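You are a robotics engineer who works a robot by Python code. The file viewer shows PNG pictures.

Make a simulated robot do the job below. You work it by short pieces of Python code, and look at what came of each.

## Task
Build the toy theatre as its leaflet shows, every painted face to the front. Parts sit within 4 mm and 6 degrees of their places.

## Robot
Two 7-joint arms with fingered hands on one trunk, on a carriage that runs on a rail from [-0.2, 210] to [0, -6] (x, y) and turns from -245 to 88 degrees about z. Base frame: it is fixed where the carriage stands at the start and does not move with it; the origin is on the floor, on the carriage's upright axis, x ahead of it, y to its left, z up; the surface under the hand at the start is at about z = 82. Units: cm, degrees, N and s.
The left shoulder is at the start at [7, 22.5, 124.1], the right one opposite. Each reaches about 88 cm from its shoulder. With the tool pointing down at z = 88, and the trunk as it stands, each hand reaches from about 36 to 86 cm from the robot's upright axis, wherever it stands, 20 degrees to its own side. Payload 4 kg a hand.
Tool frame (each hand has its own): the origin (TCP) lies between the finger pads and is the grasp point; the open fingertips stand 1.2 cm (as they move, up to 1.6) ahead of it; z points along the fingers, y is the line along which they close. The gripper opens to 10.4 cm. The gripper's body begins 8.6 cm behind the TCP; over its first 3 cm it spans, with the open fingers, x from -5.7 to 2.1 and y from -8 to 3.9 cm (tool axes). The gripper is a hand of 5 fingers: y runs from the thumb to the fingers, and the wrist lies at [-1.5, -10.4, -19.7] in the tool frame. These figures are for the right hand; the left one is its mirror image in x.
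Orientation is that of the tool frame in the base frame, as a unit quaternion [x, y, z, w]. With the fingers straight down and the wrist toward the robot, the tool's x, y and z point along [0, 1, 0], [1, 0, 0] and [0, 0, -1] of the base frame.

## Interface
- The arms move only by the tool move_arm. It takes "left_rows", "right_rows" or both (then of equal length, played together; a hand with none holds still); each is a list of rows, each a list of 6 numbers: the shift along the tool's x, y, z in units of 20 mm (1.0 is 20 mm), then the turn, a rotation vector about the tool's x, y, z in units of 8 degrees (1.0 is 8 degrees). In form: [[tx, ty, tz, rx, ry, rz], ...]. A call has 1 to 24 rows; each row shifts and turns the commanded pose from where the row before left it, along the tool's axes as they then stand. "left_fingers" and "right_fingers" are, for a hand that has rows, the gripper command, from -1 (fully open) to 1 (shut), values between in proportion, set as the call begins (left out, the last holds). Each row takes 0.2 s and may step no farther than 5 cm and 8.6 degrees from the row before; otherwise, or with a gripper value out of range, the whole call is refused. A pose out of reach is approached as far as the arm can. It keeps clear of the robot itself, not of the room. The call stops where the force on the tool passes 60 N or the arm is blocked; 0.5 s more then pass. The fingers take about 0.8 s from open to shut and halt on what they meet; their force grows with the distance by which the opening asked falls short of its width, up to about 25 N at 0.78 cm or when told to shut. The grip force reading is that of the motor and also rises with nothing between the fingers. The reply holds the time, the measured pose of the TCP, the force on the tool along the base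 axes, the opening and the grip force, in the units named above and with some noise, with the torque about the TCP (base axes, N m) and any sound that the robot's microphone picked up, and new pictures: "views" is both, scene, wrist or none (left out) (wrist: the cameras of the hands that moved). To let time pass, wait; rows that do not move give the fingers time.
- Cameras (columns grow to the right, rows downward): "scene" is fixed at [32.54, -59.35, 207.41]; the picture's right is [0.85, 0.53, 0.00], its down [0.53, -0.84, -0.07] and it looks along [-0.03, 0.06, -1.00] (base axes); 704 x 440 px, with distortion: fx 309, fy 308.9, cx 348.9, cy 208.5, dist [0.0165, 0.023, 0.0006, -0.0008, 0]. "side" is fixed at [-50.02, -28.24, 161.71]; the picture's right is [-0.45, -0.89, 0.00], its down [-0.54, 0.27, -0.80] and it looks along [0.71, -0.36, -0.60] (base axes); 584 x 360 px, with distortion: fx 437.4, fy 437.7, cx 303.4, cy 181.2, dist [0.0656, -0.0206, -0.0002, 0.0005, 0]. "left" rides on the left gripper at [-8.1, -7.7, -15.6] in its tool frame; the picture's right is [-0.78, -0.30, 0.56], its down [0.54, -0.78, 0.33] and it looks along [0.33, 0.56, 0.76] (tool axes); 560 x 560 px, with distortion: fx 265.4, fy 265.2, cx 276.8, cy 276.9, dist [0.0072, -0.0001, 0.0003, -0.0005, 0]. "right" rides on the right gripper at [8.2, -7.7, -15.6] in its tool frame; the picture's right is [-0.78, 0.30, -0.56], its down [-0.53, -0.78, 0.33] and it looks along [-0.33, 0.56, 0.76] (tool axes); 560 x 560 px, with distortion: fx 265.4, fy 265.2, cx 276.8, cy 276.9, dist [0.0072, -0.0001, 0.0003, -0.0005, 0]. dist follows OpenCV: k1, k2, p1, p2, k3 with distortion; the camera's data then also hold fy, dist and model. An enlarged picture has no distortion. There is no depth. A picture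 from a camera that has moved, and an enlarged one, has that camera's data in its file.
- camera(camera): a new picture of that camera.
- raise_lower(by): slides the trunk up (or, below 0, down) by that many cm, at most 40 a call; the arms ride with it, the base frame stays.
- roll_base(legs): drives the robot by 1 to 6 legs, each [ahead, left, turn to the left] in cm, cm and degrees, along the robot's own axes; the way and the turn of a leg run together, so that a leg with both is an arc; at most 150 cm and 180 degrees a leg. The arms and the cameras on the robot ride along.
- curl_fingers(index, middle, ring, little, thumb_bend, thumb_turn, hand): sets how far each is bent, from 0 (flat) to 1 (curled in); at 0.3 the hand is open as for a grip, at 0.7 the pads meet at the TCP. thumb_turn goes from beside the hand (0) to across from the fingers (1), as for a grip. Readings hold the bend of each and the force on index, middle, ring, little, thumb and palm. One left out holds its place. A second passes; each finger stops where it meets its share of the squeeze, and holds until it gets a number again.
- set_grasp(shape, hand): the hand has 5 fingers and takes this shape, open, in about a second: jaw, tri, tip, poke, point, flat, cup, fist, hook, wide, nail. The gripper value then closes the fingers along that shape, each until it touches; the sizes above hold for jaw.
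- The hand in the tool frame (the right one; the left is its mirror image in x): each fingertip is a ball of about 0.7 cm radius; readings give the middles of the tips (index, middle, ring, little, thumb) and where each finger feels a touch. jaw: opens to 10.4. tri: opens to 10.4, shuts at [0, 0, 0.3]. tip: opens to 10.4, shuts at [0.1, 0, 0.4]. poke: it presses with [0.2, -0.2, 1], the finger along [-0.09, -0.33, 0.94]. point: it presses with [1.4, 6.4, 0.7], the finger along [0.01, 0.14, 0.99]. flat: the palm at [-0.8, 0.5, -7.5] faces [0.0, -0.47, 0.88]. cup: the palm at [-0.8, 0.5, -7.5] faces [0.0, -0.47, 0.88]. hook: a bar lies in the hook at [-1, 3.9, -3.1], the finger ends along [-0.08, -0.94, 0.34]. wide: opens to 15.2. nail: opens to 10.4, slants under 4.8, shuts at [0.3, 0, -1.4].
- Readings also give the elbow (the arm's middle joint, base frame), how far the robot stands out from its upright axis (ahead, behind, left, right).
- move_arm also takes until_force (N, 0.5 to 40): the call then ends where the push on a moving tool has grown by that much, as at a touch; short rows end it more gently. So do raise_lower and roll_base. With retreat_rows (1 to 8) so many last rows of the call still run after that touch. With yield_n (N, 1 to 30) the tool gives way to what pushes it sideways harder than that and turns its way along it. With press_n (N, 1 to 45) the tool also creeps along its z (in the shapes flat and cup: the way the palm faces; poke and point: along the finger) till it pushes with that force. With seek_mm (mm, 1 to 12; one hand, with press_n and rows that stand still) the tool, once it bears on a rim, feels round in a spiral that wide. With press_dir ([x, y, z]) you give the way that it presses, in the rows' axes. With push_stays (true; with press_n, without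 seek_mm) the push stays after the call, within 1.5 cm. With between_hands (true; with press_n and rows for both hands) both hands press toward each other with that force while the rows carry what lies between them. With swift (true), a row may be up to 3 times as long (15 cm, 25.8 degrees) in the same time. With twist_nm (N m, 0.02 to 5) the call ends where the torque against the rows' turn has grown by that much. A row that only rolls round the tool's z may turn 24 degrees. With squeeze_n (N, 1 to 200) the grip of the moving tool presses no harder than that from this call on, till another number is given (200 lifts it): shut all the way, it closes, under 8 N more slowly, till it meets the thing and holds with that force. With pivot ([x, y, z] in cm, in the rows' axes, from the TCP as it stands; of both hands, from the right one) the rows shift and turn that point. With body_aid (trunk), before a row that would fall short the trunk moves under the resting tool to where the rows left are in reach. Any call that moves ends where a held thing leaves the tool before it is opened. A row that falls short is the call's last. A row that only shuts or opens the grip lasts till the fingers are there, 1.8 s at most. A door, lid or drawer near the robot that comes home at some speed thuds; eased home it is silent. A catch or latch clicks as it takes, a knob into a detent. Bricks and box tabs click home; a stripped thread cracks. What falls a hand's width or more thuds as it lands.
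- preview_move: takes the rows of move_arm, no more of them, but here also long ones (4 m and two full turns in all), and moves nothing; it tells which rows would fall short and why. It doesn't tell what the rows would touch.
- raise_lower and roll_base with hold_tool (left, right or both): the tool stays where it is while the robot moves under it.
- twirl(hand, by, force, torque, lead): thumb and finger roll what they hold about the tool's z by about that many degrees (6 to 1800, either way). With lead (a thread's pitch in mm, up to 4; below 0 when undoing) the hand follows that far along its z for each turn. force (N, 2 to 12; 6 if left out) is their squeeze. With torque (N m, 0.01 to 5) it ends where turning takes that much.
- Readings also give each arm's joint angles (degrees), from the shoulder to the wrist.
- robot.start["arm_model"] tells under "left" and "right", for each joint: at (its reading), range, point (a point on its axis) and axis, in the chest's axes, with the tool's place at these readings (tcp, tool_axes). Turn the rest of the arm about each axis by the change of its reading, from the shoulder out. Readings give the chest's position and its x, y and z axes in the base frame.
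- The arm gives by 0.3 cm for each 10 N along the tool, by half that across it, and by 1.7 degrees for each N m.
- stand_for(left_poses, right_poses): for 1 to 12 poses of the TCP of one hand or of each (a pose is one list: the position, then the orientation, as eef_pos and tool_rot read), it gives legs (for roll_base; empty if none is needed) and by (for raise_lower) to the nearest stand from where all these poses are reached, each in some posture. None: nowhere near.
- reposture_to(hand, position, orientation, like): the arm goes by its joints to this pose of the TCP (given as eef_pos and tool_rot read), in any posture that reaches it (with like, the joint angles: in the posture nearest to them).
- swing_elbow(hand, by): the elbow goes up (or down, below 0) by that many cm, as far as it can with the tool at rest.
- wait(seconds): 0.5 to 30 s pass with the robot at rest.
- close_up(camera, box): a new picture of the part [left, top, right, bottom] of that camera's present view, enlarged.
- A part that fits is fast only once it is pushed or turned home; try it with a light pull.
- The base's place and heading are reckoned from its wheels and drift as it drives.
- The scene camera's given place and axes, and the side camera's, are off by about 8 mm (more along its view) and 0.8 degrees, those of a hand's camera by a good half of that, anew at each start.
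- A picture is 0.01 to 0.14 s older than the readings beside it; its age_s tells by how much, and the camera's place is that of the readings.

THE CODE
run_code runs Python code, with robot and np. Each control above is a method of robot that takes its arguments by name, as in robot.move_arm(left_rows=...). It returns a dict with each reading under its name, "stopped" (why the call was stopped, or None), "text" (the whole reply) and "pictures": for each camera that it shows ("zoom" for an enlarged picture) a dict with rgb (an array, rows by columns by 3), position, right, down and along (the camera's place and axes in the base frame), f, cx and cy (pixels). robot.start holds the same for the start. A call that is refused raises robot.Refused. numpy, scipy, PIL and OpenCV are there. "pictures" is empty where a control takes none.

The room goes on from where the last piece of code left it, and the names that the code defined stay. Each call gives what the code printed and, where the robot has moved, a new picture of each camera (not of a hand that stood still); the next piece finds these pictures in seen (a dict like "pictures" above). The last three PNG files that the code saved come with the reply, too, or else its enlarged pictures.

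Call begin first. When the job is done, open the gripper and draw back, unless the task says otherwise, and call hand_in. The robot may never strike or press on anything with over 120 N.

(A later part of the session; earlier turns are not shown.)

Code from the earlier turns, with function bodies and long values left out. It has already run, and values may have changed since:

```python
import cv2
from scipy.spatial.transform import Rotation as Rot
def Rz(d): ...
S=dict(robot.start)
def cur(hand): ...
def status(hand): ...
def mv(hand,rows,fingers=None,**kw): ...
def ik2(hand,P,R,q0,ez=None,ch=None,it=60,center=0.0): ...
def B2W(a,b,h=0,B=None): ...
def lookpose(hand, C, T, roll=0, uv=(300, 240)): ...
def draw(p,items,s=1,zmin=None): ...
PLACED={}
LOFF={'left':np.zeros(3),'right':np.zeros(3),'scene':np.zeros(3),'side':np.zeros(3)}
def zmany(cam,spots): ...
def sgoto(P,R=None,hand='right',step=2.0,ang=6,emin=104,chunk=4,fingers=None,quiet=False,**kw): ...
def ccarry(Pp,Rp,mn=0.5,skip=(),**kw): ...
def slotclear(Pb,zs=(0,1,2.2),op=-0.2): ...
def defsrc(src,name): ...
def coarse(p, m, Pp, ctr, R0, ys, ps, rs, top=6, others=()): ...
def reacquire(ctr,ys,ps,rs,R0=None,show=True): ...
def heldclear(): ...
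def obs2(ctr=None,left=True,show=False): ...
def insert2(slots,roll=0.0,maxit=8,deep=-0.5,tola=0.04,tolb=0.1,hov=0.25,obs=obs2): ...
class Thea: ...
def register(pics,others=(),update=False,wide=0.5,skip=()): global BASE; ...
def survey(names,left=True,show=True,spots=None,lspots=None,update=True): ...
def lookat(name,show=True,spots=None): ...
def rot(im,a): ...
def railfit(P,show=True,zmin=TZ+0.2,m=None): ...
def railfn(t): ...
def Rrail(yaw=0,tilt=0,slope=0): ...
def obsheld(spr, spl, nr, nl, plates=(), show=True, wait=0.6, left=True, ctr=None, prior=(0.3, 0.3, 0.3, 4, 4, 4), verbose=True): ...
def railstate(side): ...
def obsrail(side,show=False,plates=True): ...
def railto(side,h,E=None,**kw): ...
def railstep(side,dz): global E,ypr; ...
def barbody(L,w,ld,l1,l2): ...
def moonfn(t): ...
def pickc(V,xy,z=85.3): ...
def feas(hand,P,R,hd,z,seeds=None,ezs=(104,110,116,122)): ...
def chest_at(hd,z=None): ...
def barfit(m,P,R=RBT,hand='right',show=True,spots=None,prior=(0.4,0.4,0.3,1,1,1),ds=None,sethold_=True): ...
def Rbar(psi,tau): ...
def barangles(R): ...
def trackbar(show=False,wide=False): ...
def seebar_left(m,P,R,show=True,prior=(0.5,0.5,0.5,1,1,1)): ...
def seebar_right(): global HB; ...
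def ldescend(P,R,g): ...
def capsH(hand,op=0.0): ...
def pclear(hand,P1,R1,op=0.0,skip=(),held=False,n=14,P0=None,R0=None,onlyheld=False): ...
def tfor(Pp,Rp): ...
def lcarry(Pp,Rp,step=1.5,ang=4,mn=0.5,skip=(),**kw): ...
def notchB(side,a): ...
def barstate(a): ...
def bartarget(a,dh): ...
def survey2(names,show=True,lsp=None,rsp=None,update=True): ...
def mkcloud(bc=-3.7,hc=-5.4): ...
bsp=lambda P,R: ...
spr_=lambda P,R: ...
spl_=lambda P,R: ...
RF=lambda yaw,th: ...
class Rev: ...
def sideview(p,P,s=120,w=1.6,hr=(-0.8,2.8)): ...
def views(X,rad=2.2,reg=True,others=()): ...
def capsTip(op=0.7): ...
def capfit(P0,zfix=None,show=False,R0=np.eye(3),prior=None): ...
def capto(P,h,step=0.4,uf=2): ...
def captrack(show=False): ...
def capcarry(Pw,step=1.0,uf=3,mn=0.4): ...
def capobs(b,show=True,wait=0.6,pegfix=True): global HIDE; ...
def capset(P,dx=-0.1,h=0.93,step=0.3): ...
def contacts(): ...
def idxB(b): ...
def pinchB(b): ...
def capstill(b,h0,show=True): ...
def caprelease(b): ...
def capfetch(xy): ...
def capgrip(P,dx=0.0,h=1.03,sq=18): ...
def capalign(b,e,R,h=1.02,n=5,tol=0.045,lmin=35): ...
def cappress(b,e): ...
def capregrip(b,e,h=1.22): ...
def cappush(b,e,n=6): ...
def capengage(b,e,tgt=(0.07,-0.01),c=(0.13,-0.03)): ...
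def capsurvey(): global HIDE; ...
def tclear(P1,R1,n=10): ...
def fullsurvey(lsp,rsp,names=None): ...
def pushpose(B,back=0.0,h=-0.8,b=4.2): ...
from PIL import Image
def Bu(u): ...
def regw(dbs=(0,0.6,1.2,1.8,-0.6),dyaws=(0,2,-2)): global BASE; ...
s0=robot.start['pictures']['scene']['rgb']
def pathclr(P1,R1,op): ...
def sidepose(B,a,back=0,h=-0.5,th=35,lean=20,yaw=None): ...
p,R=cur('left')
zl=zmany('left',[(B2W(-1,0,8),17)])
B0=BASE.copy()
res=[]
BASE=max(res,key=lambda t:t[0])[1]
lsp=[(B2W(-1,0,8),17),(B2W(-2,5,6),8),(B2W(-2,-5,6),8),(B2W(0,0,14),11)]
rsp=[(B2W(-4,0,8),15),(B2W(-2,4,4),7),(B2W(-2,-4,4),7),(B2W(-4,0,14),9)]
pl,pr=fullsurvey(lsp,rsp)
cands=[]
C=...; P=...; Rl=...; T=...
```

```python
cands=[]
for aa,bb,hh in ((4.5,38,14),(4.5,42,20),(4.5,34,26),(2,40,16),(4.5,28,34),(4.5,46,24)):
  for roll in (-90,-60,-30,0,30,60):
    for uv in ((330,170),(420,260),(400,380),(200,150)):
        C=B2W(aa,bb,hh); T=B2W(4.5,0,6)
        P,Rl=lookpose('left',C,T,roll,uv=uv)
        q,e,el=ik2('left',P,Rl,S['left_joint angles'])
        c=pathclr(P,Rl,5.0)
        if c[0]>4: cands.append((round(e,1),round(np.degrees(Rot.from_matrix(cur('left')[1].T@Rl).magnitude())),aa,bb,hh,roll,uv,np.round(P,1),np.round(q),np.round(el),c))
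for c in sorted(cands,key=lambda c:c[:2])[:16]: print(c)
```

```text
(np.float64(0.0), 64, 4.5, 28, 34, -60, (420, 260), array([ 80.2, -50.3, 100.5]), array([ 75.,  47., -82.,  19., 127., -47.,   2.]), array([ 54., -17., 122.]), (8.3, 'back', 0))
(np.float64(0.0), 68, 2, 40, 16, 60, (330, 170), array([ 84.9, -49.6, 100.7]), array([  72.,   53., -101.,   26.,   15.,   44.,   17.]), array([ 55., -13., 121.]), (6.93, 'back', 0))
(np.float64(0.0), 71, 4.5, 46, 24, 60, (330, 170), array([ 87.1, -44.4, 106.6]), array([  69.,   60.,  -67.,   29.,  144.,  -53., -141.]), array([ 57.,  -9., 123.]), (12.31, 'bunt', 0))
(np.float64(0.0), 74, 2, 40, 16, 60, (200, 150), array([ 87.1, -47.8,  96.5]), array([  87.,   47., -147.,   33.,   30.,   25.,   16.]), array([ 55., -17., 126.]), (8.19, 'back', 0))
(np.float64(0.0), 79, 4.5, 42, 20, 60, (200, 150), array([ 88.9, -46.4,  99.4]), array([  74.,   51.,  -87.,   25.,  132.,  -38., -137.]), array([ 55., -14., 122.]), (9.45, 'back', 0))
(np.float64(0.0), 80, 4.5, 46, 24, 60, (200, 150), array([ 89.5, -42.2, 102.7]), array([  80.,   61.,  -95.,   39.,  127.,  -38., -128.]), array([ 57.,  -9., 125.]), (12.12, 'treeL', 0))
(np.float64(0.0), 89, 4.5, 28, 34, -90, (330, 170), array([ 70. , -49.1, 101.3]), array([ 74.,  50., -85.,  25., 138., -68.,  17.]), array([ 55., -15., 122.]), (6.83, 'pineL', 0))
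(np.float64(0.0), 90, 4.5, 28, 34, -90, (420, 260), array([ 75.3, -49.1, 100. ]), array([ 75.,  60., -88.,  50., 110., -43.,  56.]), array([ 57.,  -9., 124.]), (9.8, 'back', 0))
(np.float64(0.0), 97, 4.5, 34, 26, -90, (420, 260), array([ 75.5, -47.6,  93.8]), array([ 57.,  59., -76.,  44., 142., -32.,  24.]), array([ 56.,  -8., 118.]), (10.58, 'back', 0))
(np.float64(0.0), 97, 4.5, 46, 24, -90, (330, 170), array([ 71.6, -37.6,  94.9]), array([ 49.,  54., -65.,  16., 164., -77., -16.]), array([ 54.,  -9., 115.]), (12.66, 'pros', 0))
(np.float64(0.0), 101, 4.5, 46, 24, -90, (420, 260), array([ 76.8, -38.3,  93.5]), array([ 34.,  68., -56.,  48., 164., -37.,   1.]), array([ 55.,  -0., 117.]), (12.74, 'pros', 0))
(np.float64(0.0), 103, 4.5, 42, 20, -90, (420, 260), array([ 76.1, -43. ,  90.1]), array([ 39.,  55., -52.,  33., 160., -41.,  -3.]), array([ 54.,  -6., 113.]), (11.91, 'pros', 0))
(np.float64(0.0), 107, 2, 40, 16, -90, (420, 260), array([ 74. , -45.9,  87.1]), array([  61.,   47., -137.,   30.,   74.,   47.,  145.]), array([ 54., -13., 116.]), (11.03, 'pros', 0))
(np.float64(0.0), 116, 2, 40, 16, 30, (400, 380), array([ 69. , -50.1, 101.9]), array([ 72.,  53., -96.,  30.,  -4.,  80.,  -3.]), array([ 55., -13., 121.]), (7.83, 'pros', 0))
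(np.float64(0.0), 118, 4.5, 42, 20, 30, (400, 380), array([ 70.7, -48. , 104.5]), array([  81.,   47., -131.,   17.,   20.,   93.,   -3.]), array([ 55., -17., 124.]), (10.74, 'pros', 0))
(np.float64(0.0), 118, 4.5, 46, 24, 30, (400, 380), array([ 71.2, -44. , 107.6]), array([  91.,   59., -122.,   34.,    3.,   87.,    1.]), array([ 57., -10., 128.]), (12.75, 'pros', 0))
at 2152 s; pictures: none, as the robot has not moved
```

```python
C=B2W(0.5,42,17); T=B2W(4.5,0,6)
P,Rl=lookpose('left',C,T,60,uv=(330,170))
q,e,el=ik2('left',P,Rl,S['left_joint angles']); print(np.round(P,1),np.round(q),e,pathclr(P,Rl,5.0))
assert e<0.2 and pathclr(P,Rl,5.0)[0]>6
r=sgoto(P,Rl,hand='left',step=1.5,ang=4,until_force=6)
robot.wait(seconds=1.0)
zl=zmany('left',[(B2W(-1,0,8),17)])
B0=BASE.copy(); res=[]
for d in ([0,0,0],[.5,0,0],[-.5,0,0],[0,0,.5],[0,0,-.5]):
    BASE=B0+np.r_[d,0]; ps,info=register(zl,update=True); res.append((info['inl']/info['ntot'],BASE.copy()))
    if res[-1][0]>0.6: break
print(res); BASE=max(res,key=lambda t:t[0])[1]; LOFF['right']=LOFF['right']+B0[:3]-BASE[:3]
lsp=[(B2W(-1,0,8),17),(B2W(4.5,4,3),6),(B2W(0,5,4),8),(B2W(0,0,13),11)]
pl,pr=fullsurvey(lsp,rsp)
m,P0,R0=PLACED['hill']
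Image.fromarray(draw(pl[1],[(m,B2W(*P0),Rz(BASE[3])@R0,(255,0,0))],s=2)).save('a.png')
Image.fromarray(np.asarray(pl[0]['rgb']).astype(np.uint8)).save('b.png')
Image.fromarray(np.asarray(pl[1]['rgb']).astype(np.uint8)).save('c.png')
```

```text
[ 84.2 -47.1 101.5] [  75.   62. -104.   43.   17.   35.   14.] 0.0006990102258634791 (9.03, 'back', 0)
left p=[ 84.29 -46.9  101.62] F=[0.4 0.  0.8] M=[-0.02  0.01 -0.01] gap=10.18 ff=0.0 q=[  78.   62. -109.   43.   22.   35.   12.] elbow [56.62, -7.88, 124.14] err 0.27 0.6
[(0.3491271820448878, array([ 68.76, -71.95,  84.53,  -7.91])), (0.5855855855855856, array([ 69.12, -72.  ,  84.53,  -7.99])), (0.21875, array([ 68.42, -71.89,  84.54,  -7.77])), (0.25567502986857826, array([ 68.78, -71.89,  84.8 ,  -7.89])), (0.3379549393414211, array([ 68.77, -71.95,  84.35,  -7.92]))]
base [ 69.12 -72.01  84.53  -8.01] l 3305/5094 r 3425/4365
  back   [6.75 0.02 0.01] [ 0.1 -0.  -0. ] 499/527
  hill   [ 4.51 -0.06  0.  ] [ 0.1 -0.   0.3] 737/902
  pineR  [  2.26 -10.04   0.07] [-0.1 -0.1 -0.3] 535/685
  pineL  [ 2.21 10.    0.01] [ 0.3  0.1 -0.1] 528/703
  rab    [-0.01  2.61  0.01] [-0.3  0.   0.4] 1192/1350
  house  [-0.   -2.38 -0.02] [0.1 0.  0.5] 668/786
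  treeR  [-2.23 -9.99  0.  ] [0.1 0.  0.1] 448/543
  treeL  [-2.25  9.99  0.02] [ 0.5 -0.   0.1] 683/762
  mush   [-4.5  -4.78  0.  ] [0.3 0.1 0.1] 1062/1268
  fox    [-4.51  4.82  0.13] [ 0.2 -0.1  0.1] 1107/1411
  pros   [-6.75  0.02  0.02] [ 0.1 -0.   0.1] 2298/2528
  railR  [ 0.05 -9.98 16.4 ] [0.5 0.6 0. ] 296/482
  railL  [ 0.01  9.97 16.43] [0.3 0.4 0.1] 861/1007
  moon   [ 4.55 -0.03 16.81] [ 0. -0.  0.] 426/671
  cloud  [ 0.06 -0.02 16.8 ] [ 0.1 -0.   0.1] 140/538
  bunt   [-4.43 -0.1  16.8 ] [0.1 0.  0.1] 749/1239
at 2167 s; pictures: scene, left, side, a.png, b.png, c.png
```

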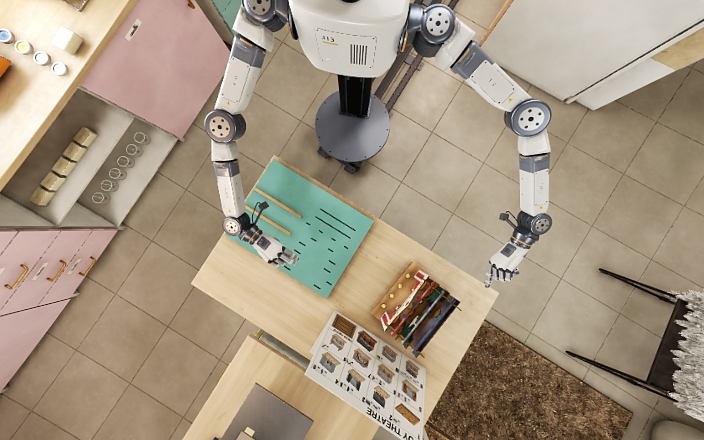

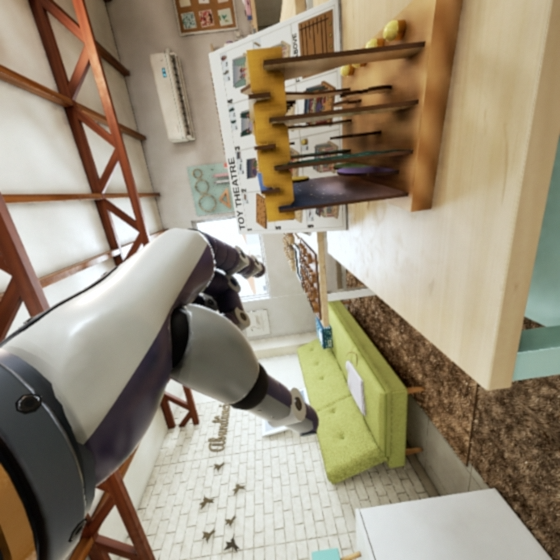

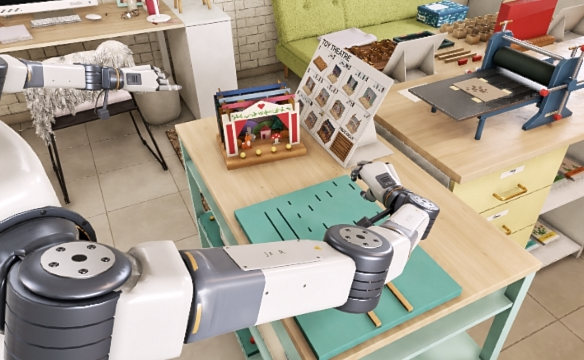

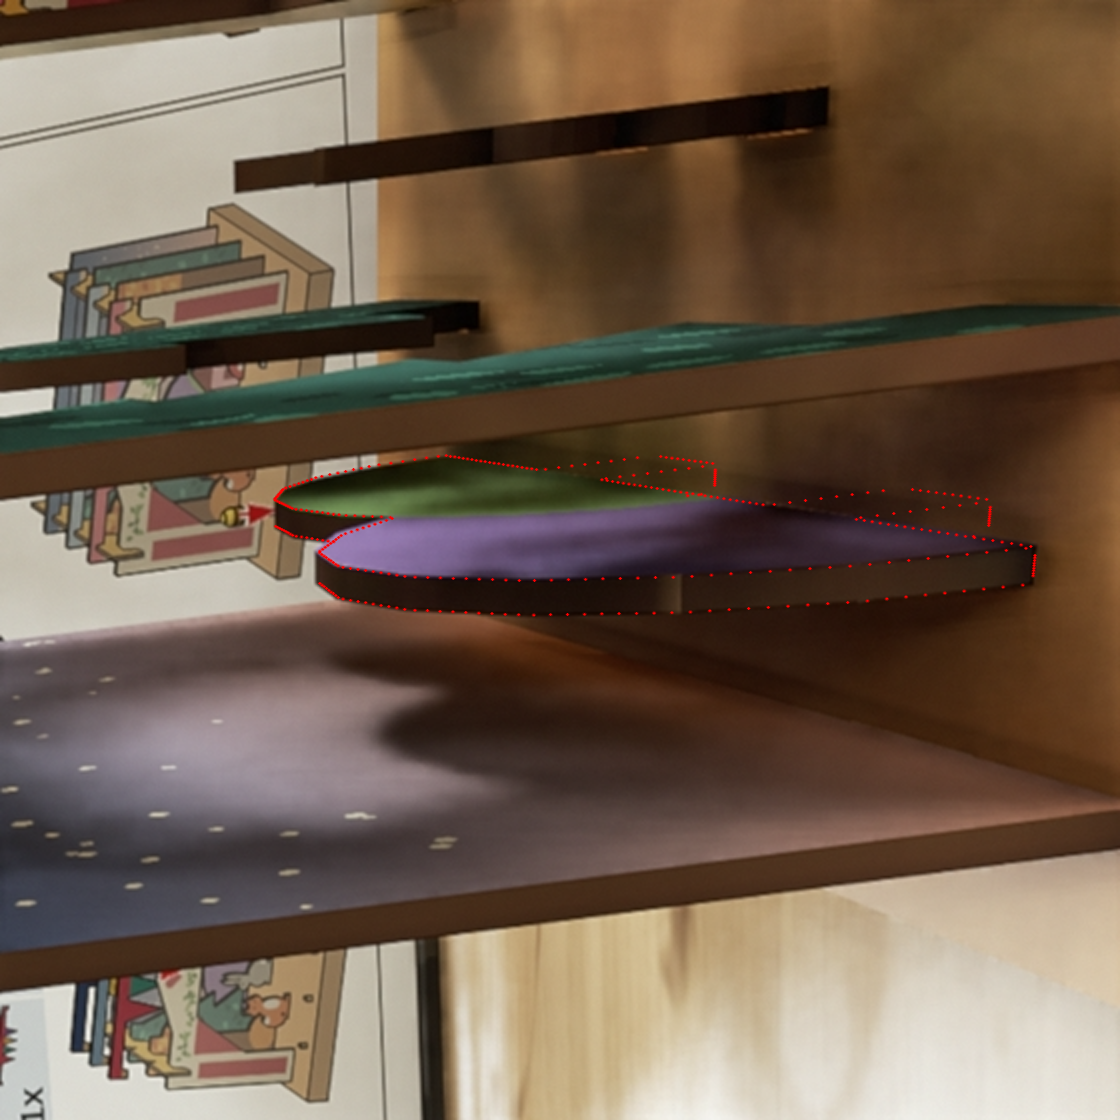

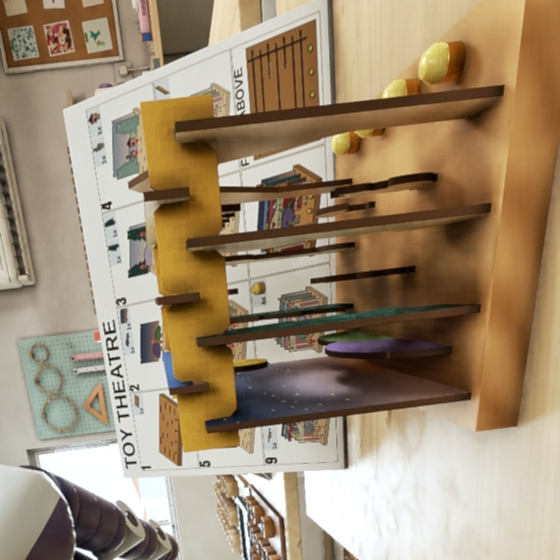

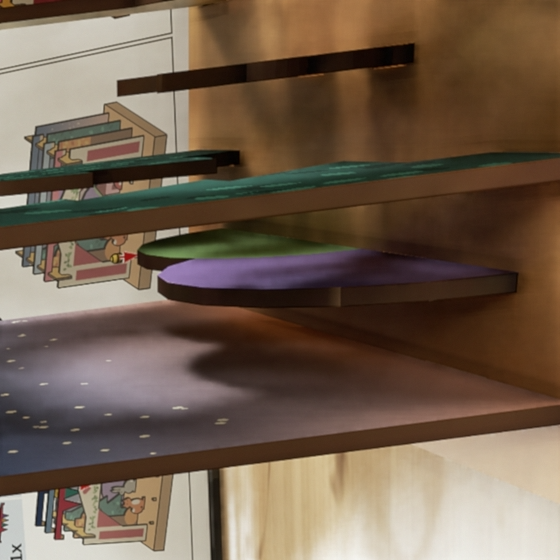

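```python
zs=zmany('right',[(B2W(-6,0,7),15),(np.array([57.,-93,90]),13)])
def upright(p):
    im=np.asarray(p['rgb']).astype(np.uint8); up=np.array([0,0,1.]); ang=np.degrees(np.arctan2(up@p['right'],-up@p['down']))
    M=cv2.getRotationMatrix2D((im.shape[1]/2,im.shape[0]/2),ang,1.3); M[:,2]+=120
    return cv2.warpAffine(im,M,(800,800),flags=cv2.INTER_CUBIC)
Image.fromarray(np.hstack([upright(z) for z in zs])).save('a.png')
p,R=cur('left')
P=p+[-10,10,10]; print(pathclr(P,R,5.0), np.round(ik2('left',P,R,S['left_joint angles'])[0]))
r=sgoto(P,R,hand='left',step=2.0,until_force=10)
p,R=cur('right')
r=sgoto(p+[-3,5,12],R,hand='right',step=2.0,until_force=10)
mv('right',[[0]*6]*6,-1.0)
robot.wait(seconds=2.0)
print(status('left')); print(status('right'))
s1=robot.camera(camera='scene')['pictures']['scene']['rgb']
Image.fromarray(np.vstack([np.asarray(s0),np.asarray(s1)]).astype(np.uint8)).save('b.png')
z=robot.close_up(camera='side',box=[195,70,330,185])['pictures']['zoom']['rgb']
Image.fromarray(np.asarray(z).astype(np.uint8)).save('c.png')
```

```text
(9.51, 'back', 0) [ 100.   95. -111.   94.  -30.   17.   53.]
left p=[ 74.31 -36.99 111.7 ] F=[-0.9  1.  -0.2] M=[-0.01  0.    0.01] gap=10.18 ff=0.1 q=[  99.   95. -110.   93.  -29.   17.   52.] elbow [54.58, 10.34, 127.5] err 0.12 0.1
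right p=[ 16.55 -74.22 108.11] F=[-0.3 -0.1 -0.3] M=[ 0.03  0.04 -0.02] gap=2.68 ff=0.0 q=[ 79.  44. -95.  74.   4.  30.  70.] elbow [-28.41, -53.07, 123.08] err 0.19 0.0
left p=[ 74.48 -36.88 111.67] F=[-0.1  0.  -0.1] M=[-0.01 -0.01 -0.02] gap=10.18 ff=0.0 q=[  99.   95. -110.   93.  -29.   17.   52.]
right p=[ 16.54 -74.24 108.09] F=[-0.4  0.3 -0.9] M=[-0.01  0.02 -0.01] gap=9.90 ff=0.1 q=[ 79.  44. -95.  74.   4.  30.  70.]
at 2189 s; pictures: scene, right, left, side, a.png, b.png, c.png
```

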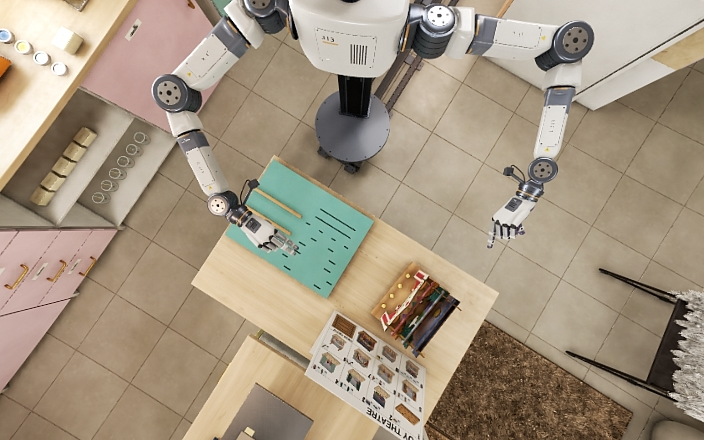

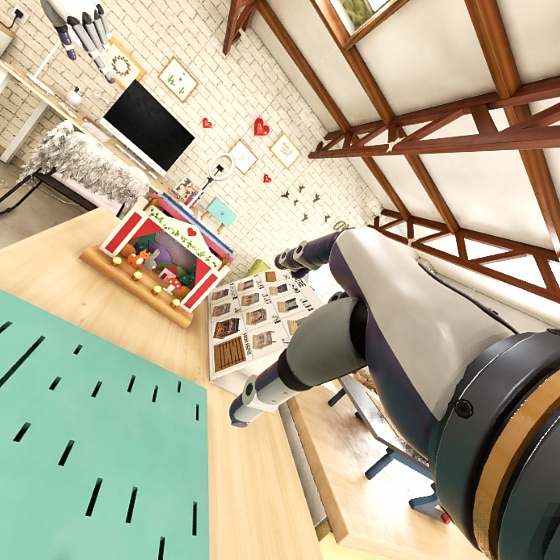

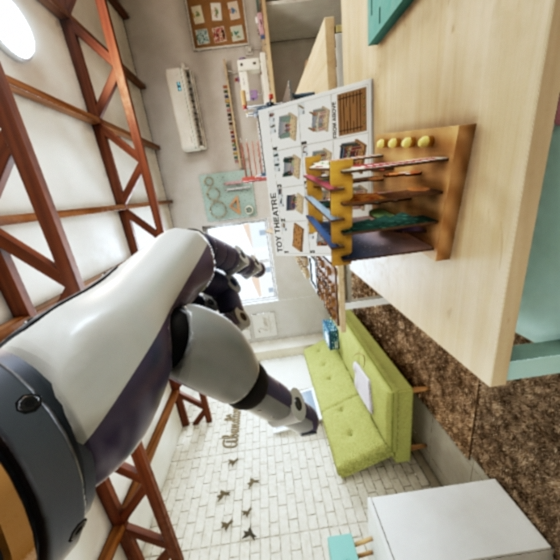

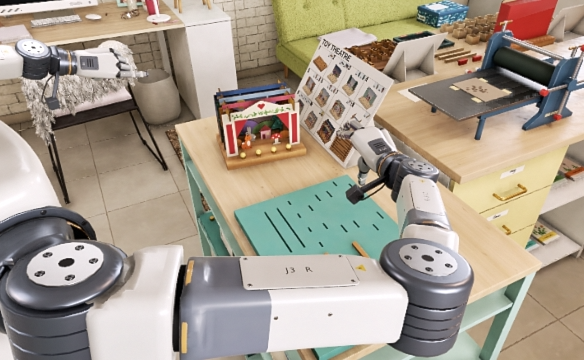

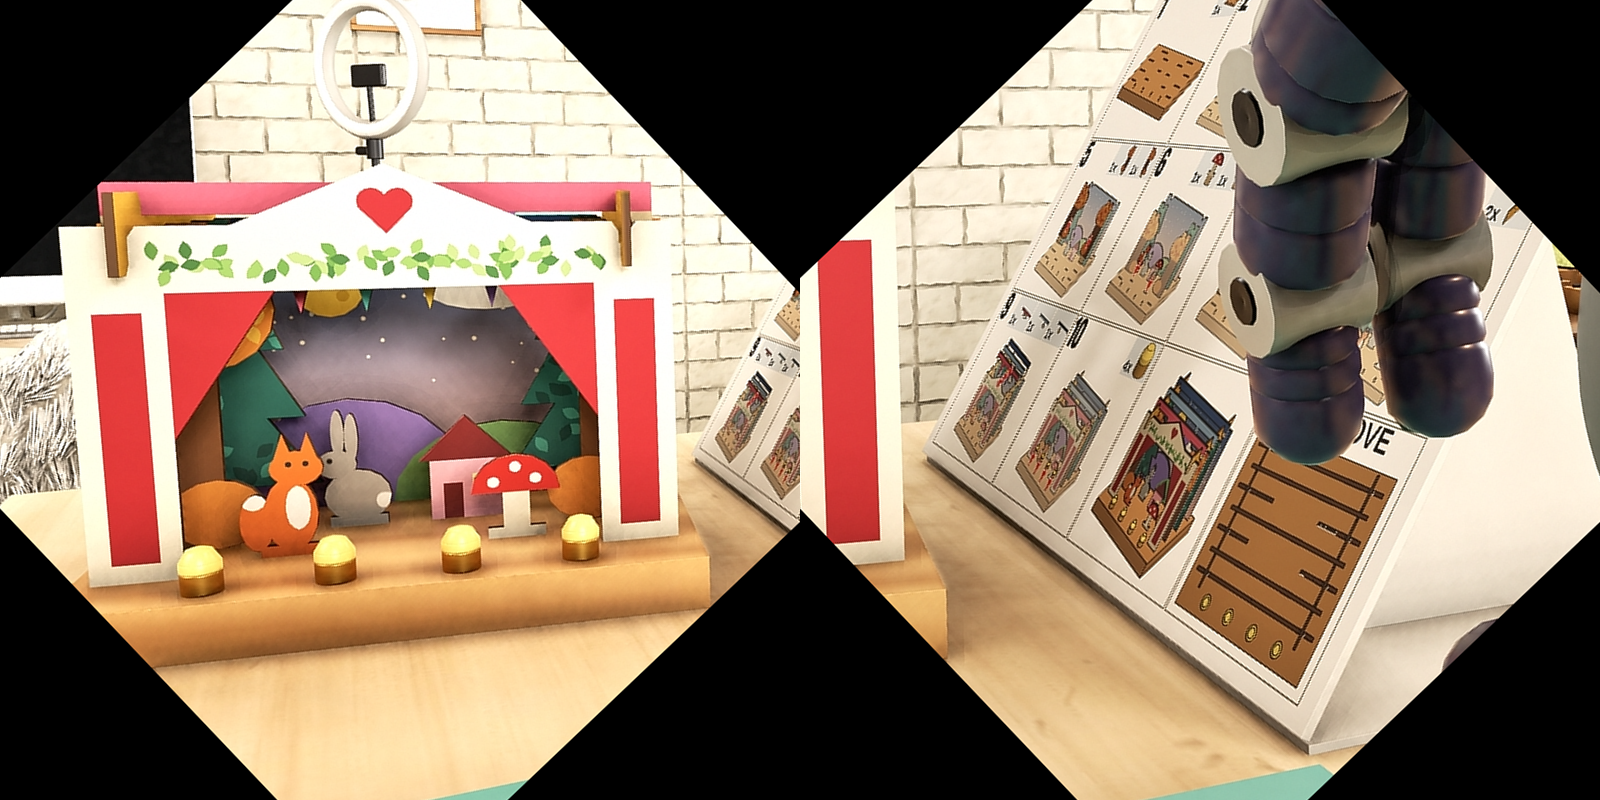

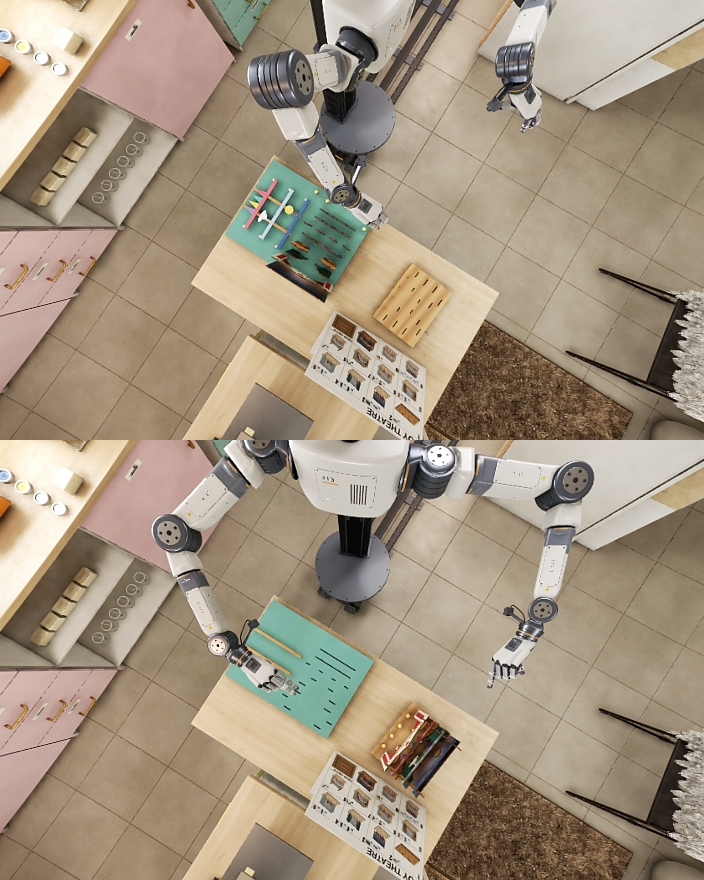

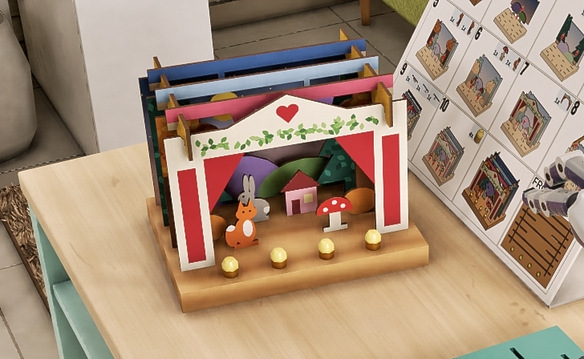

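Request:
hand_in()

```text
Handed in.
```

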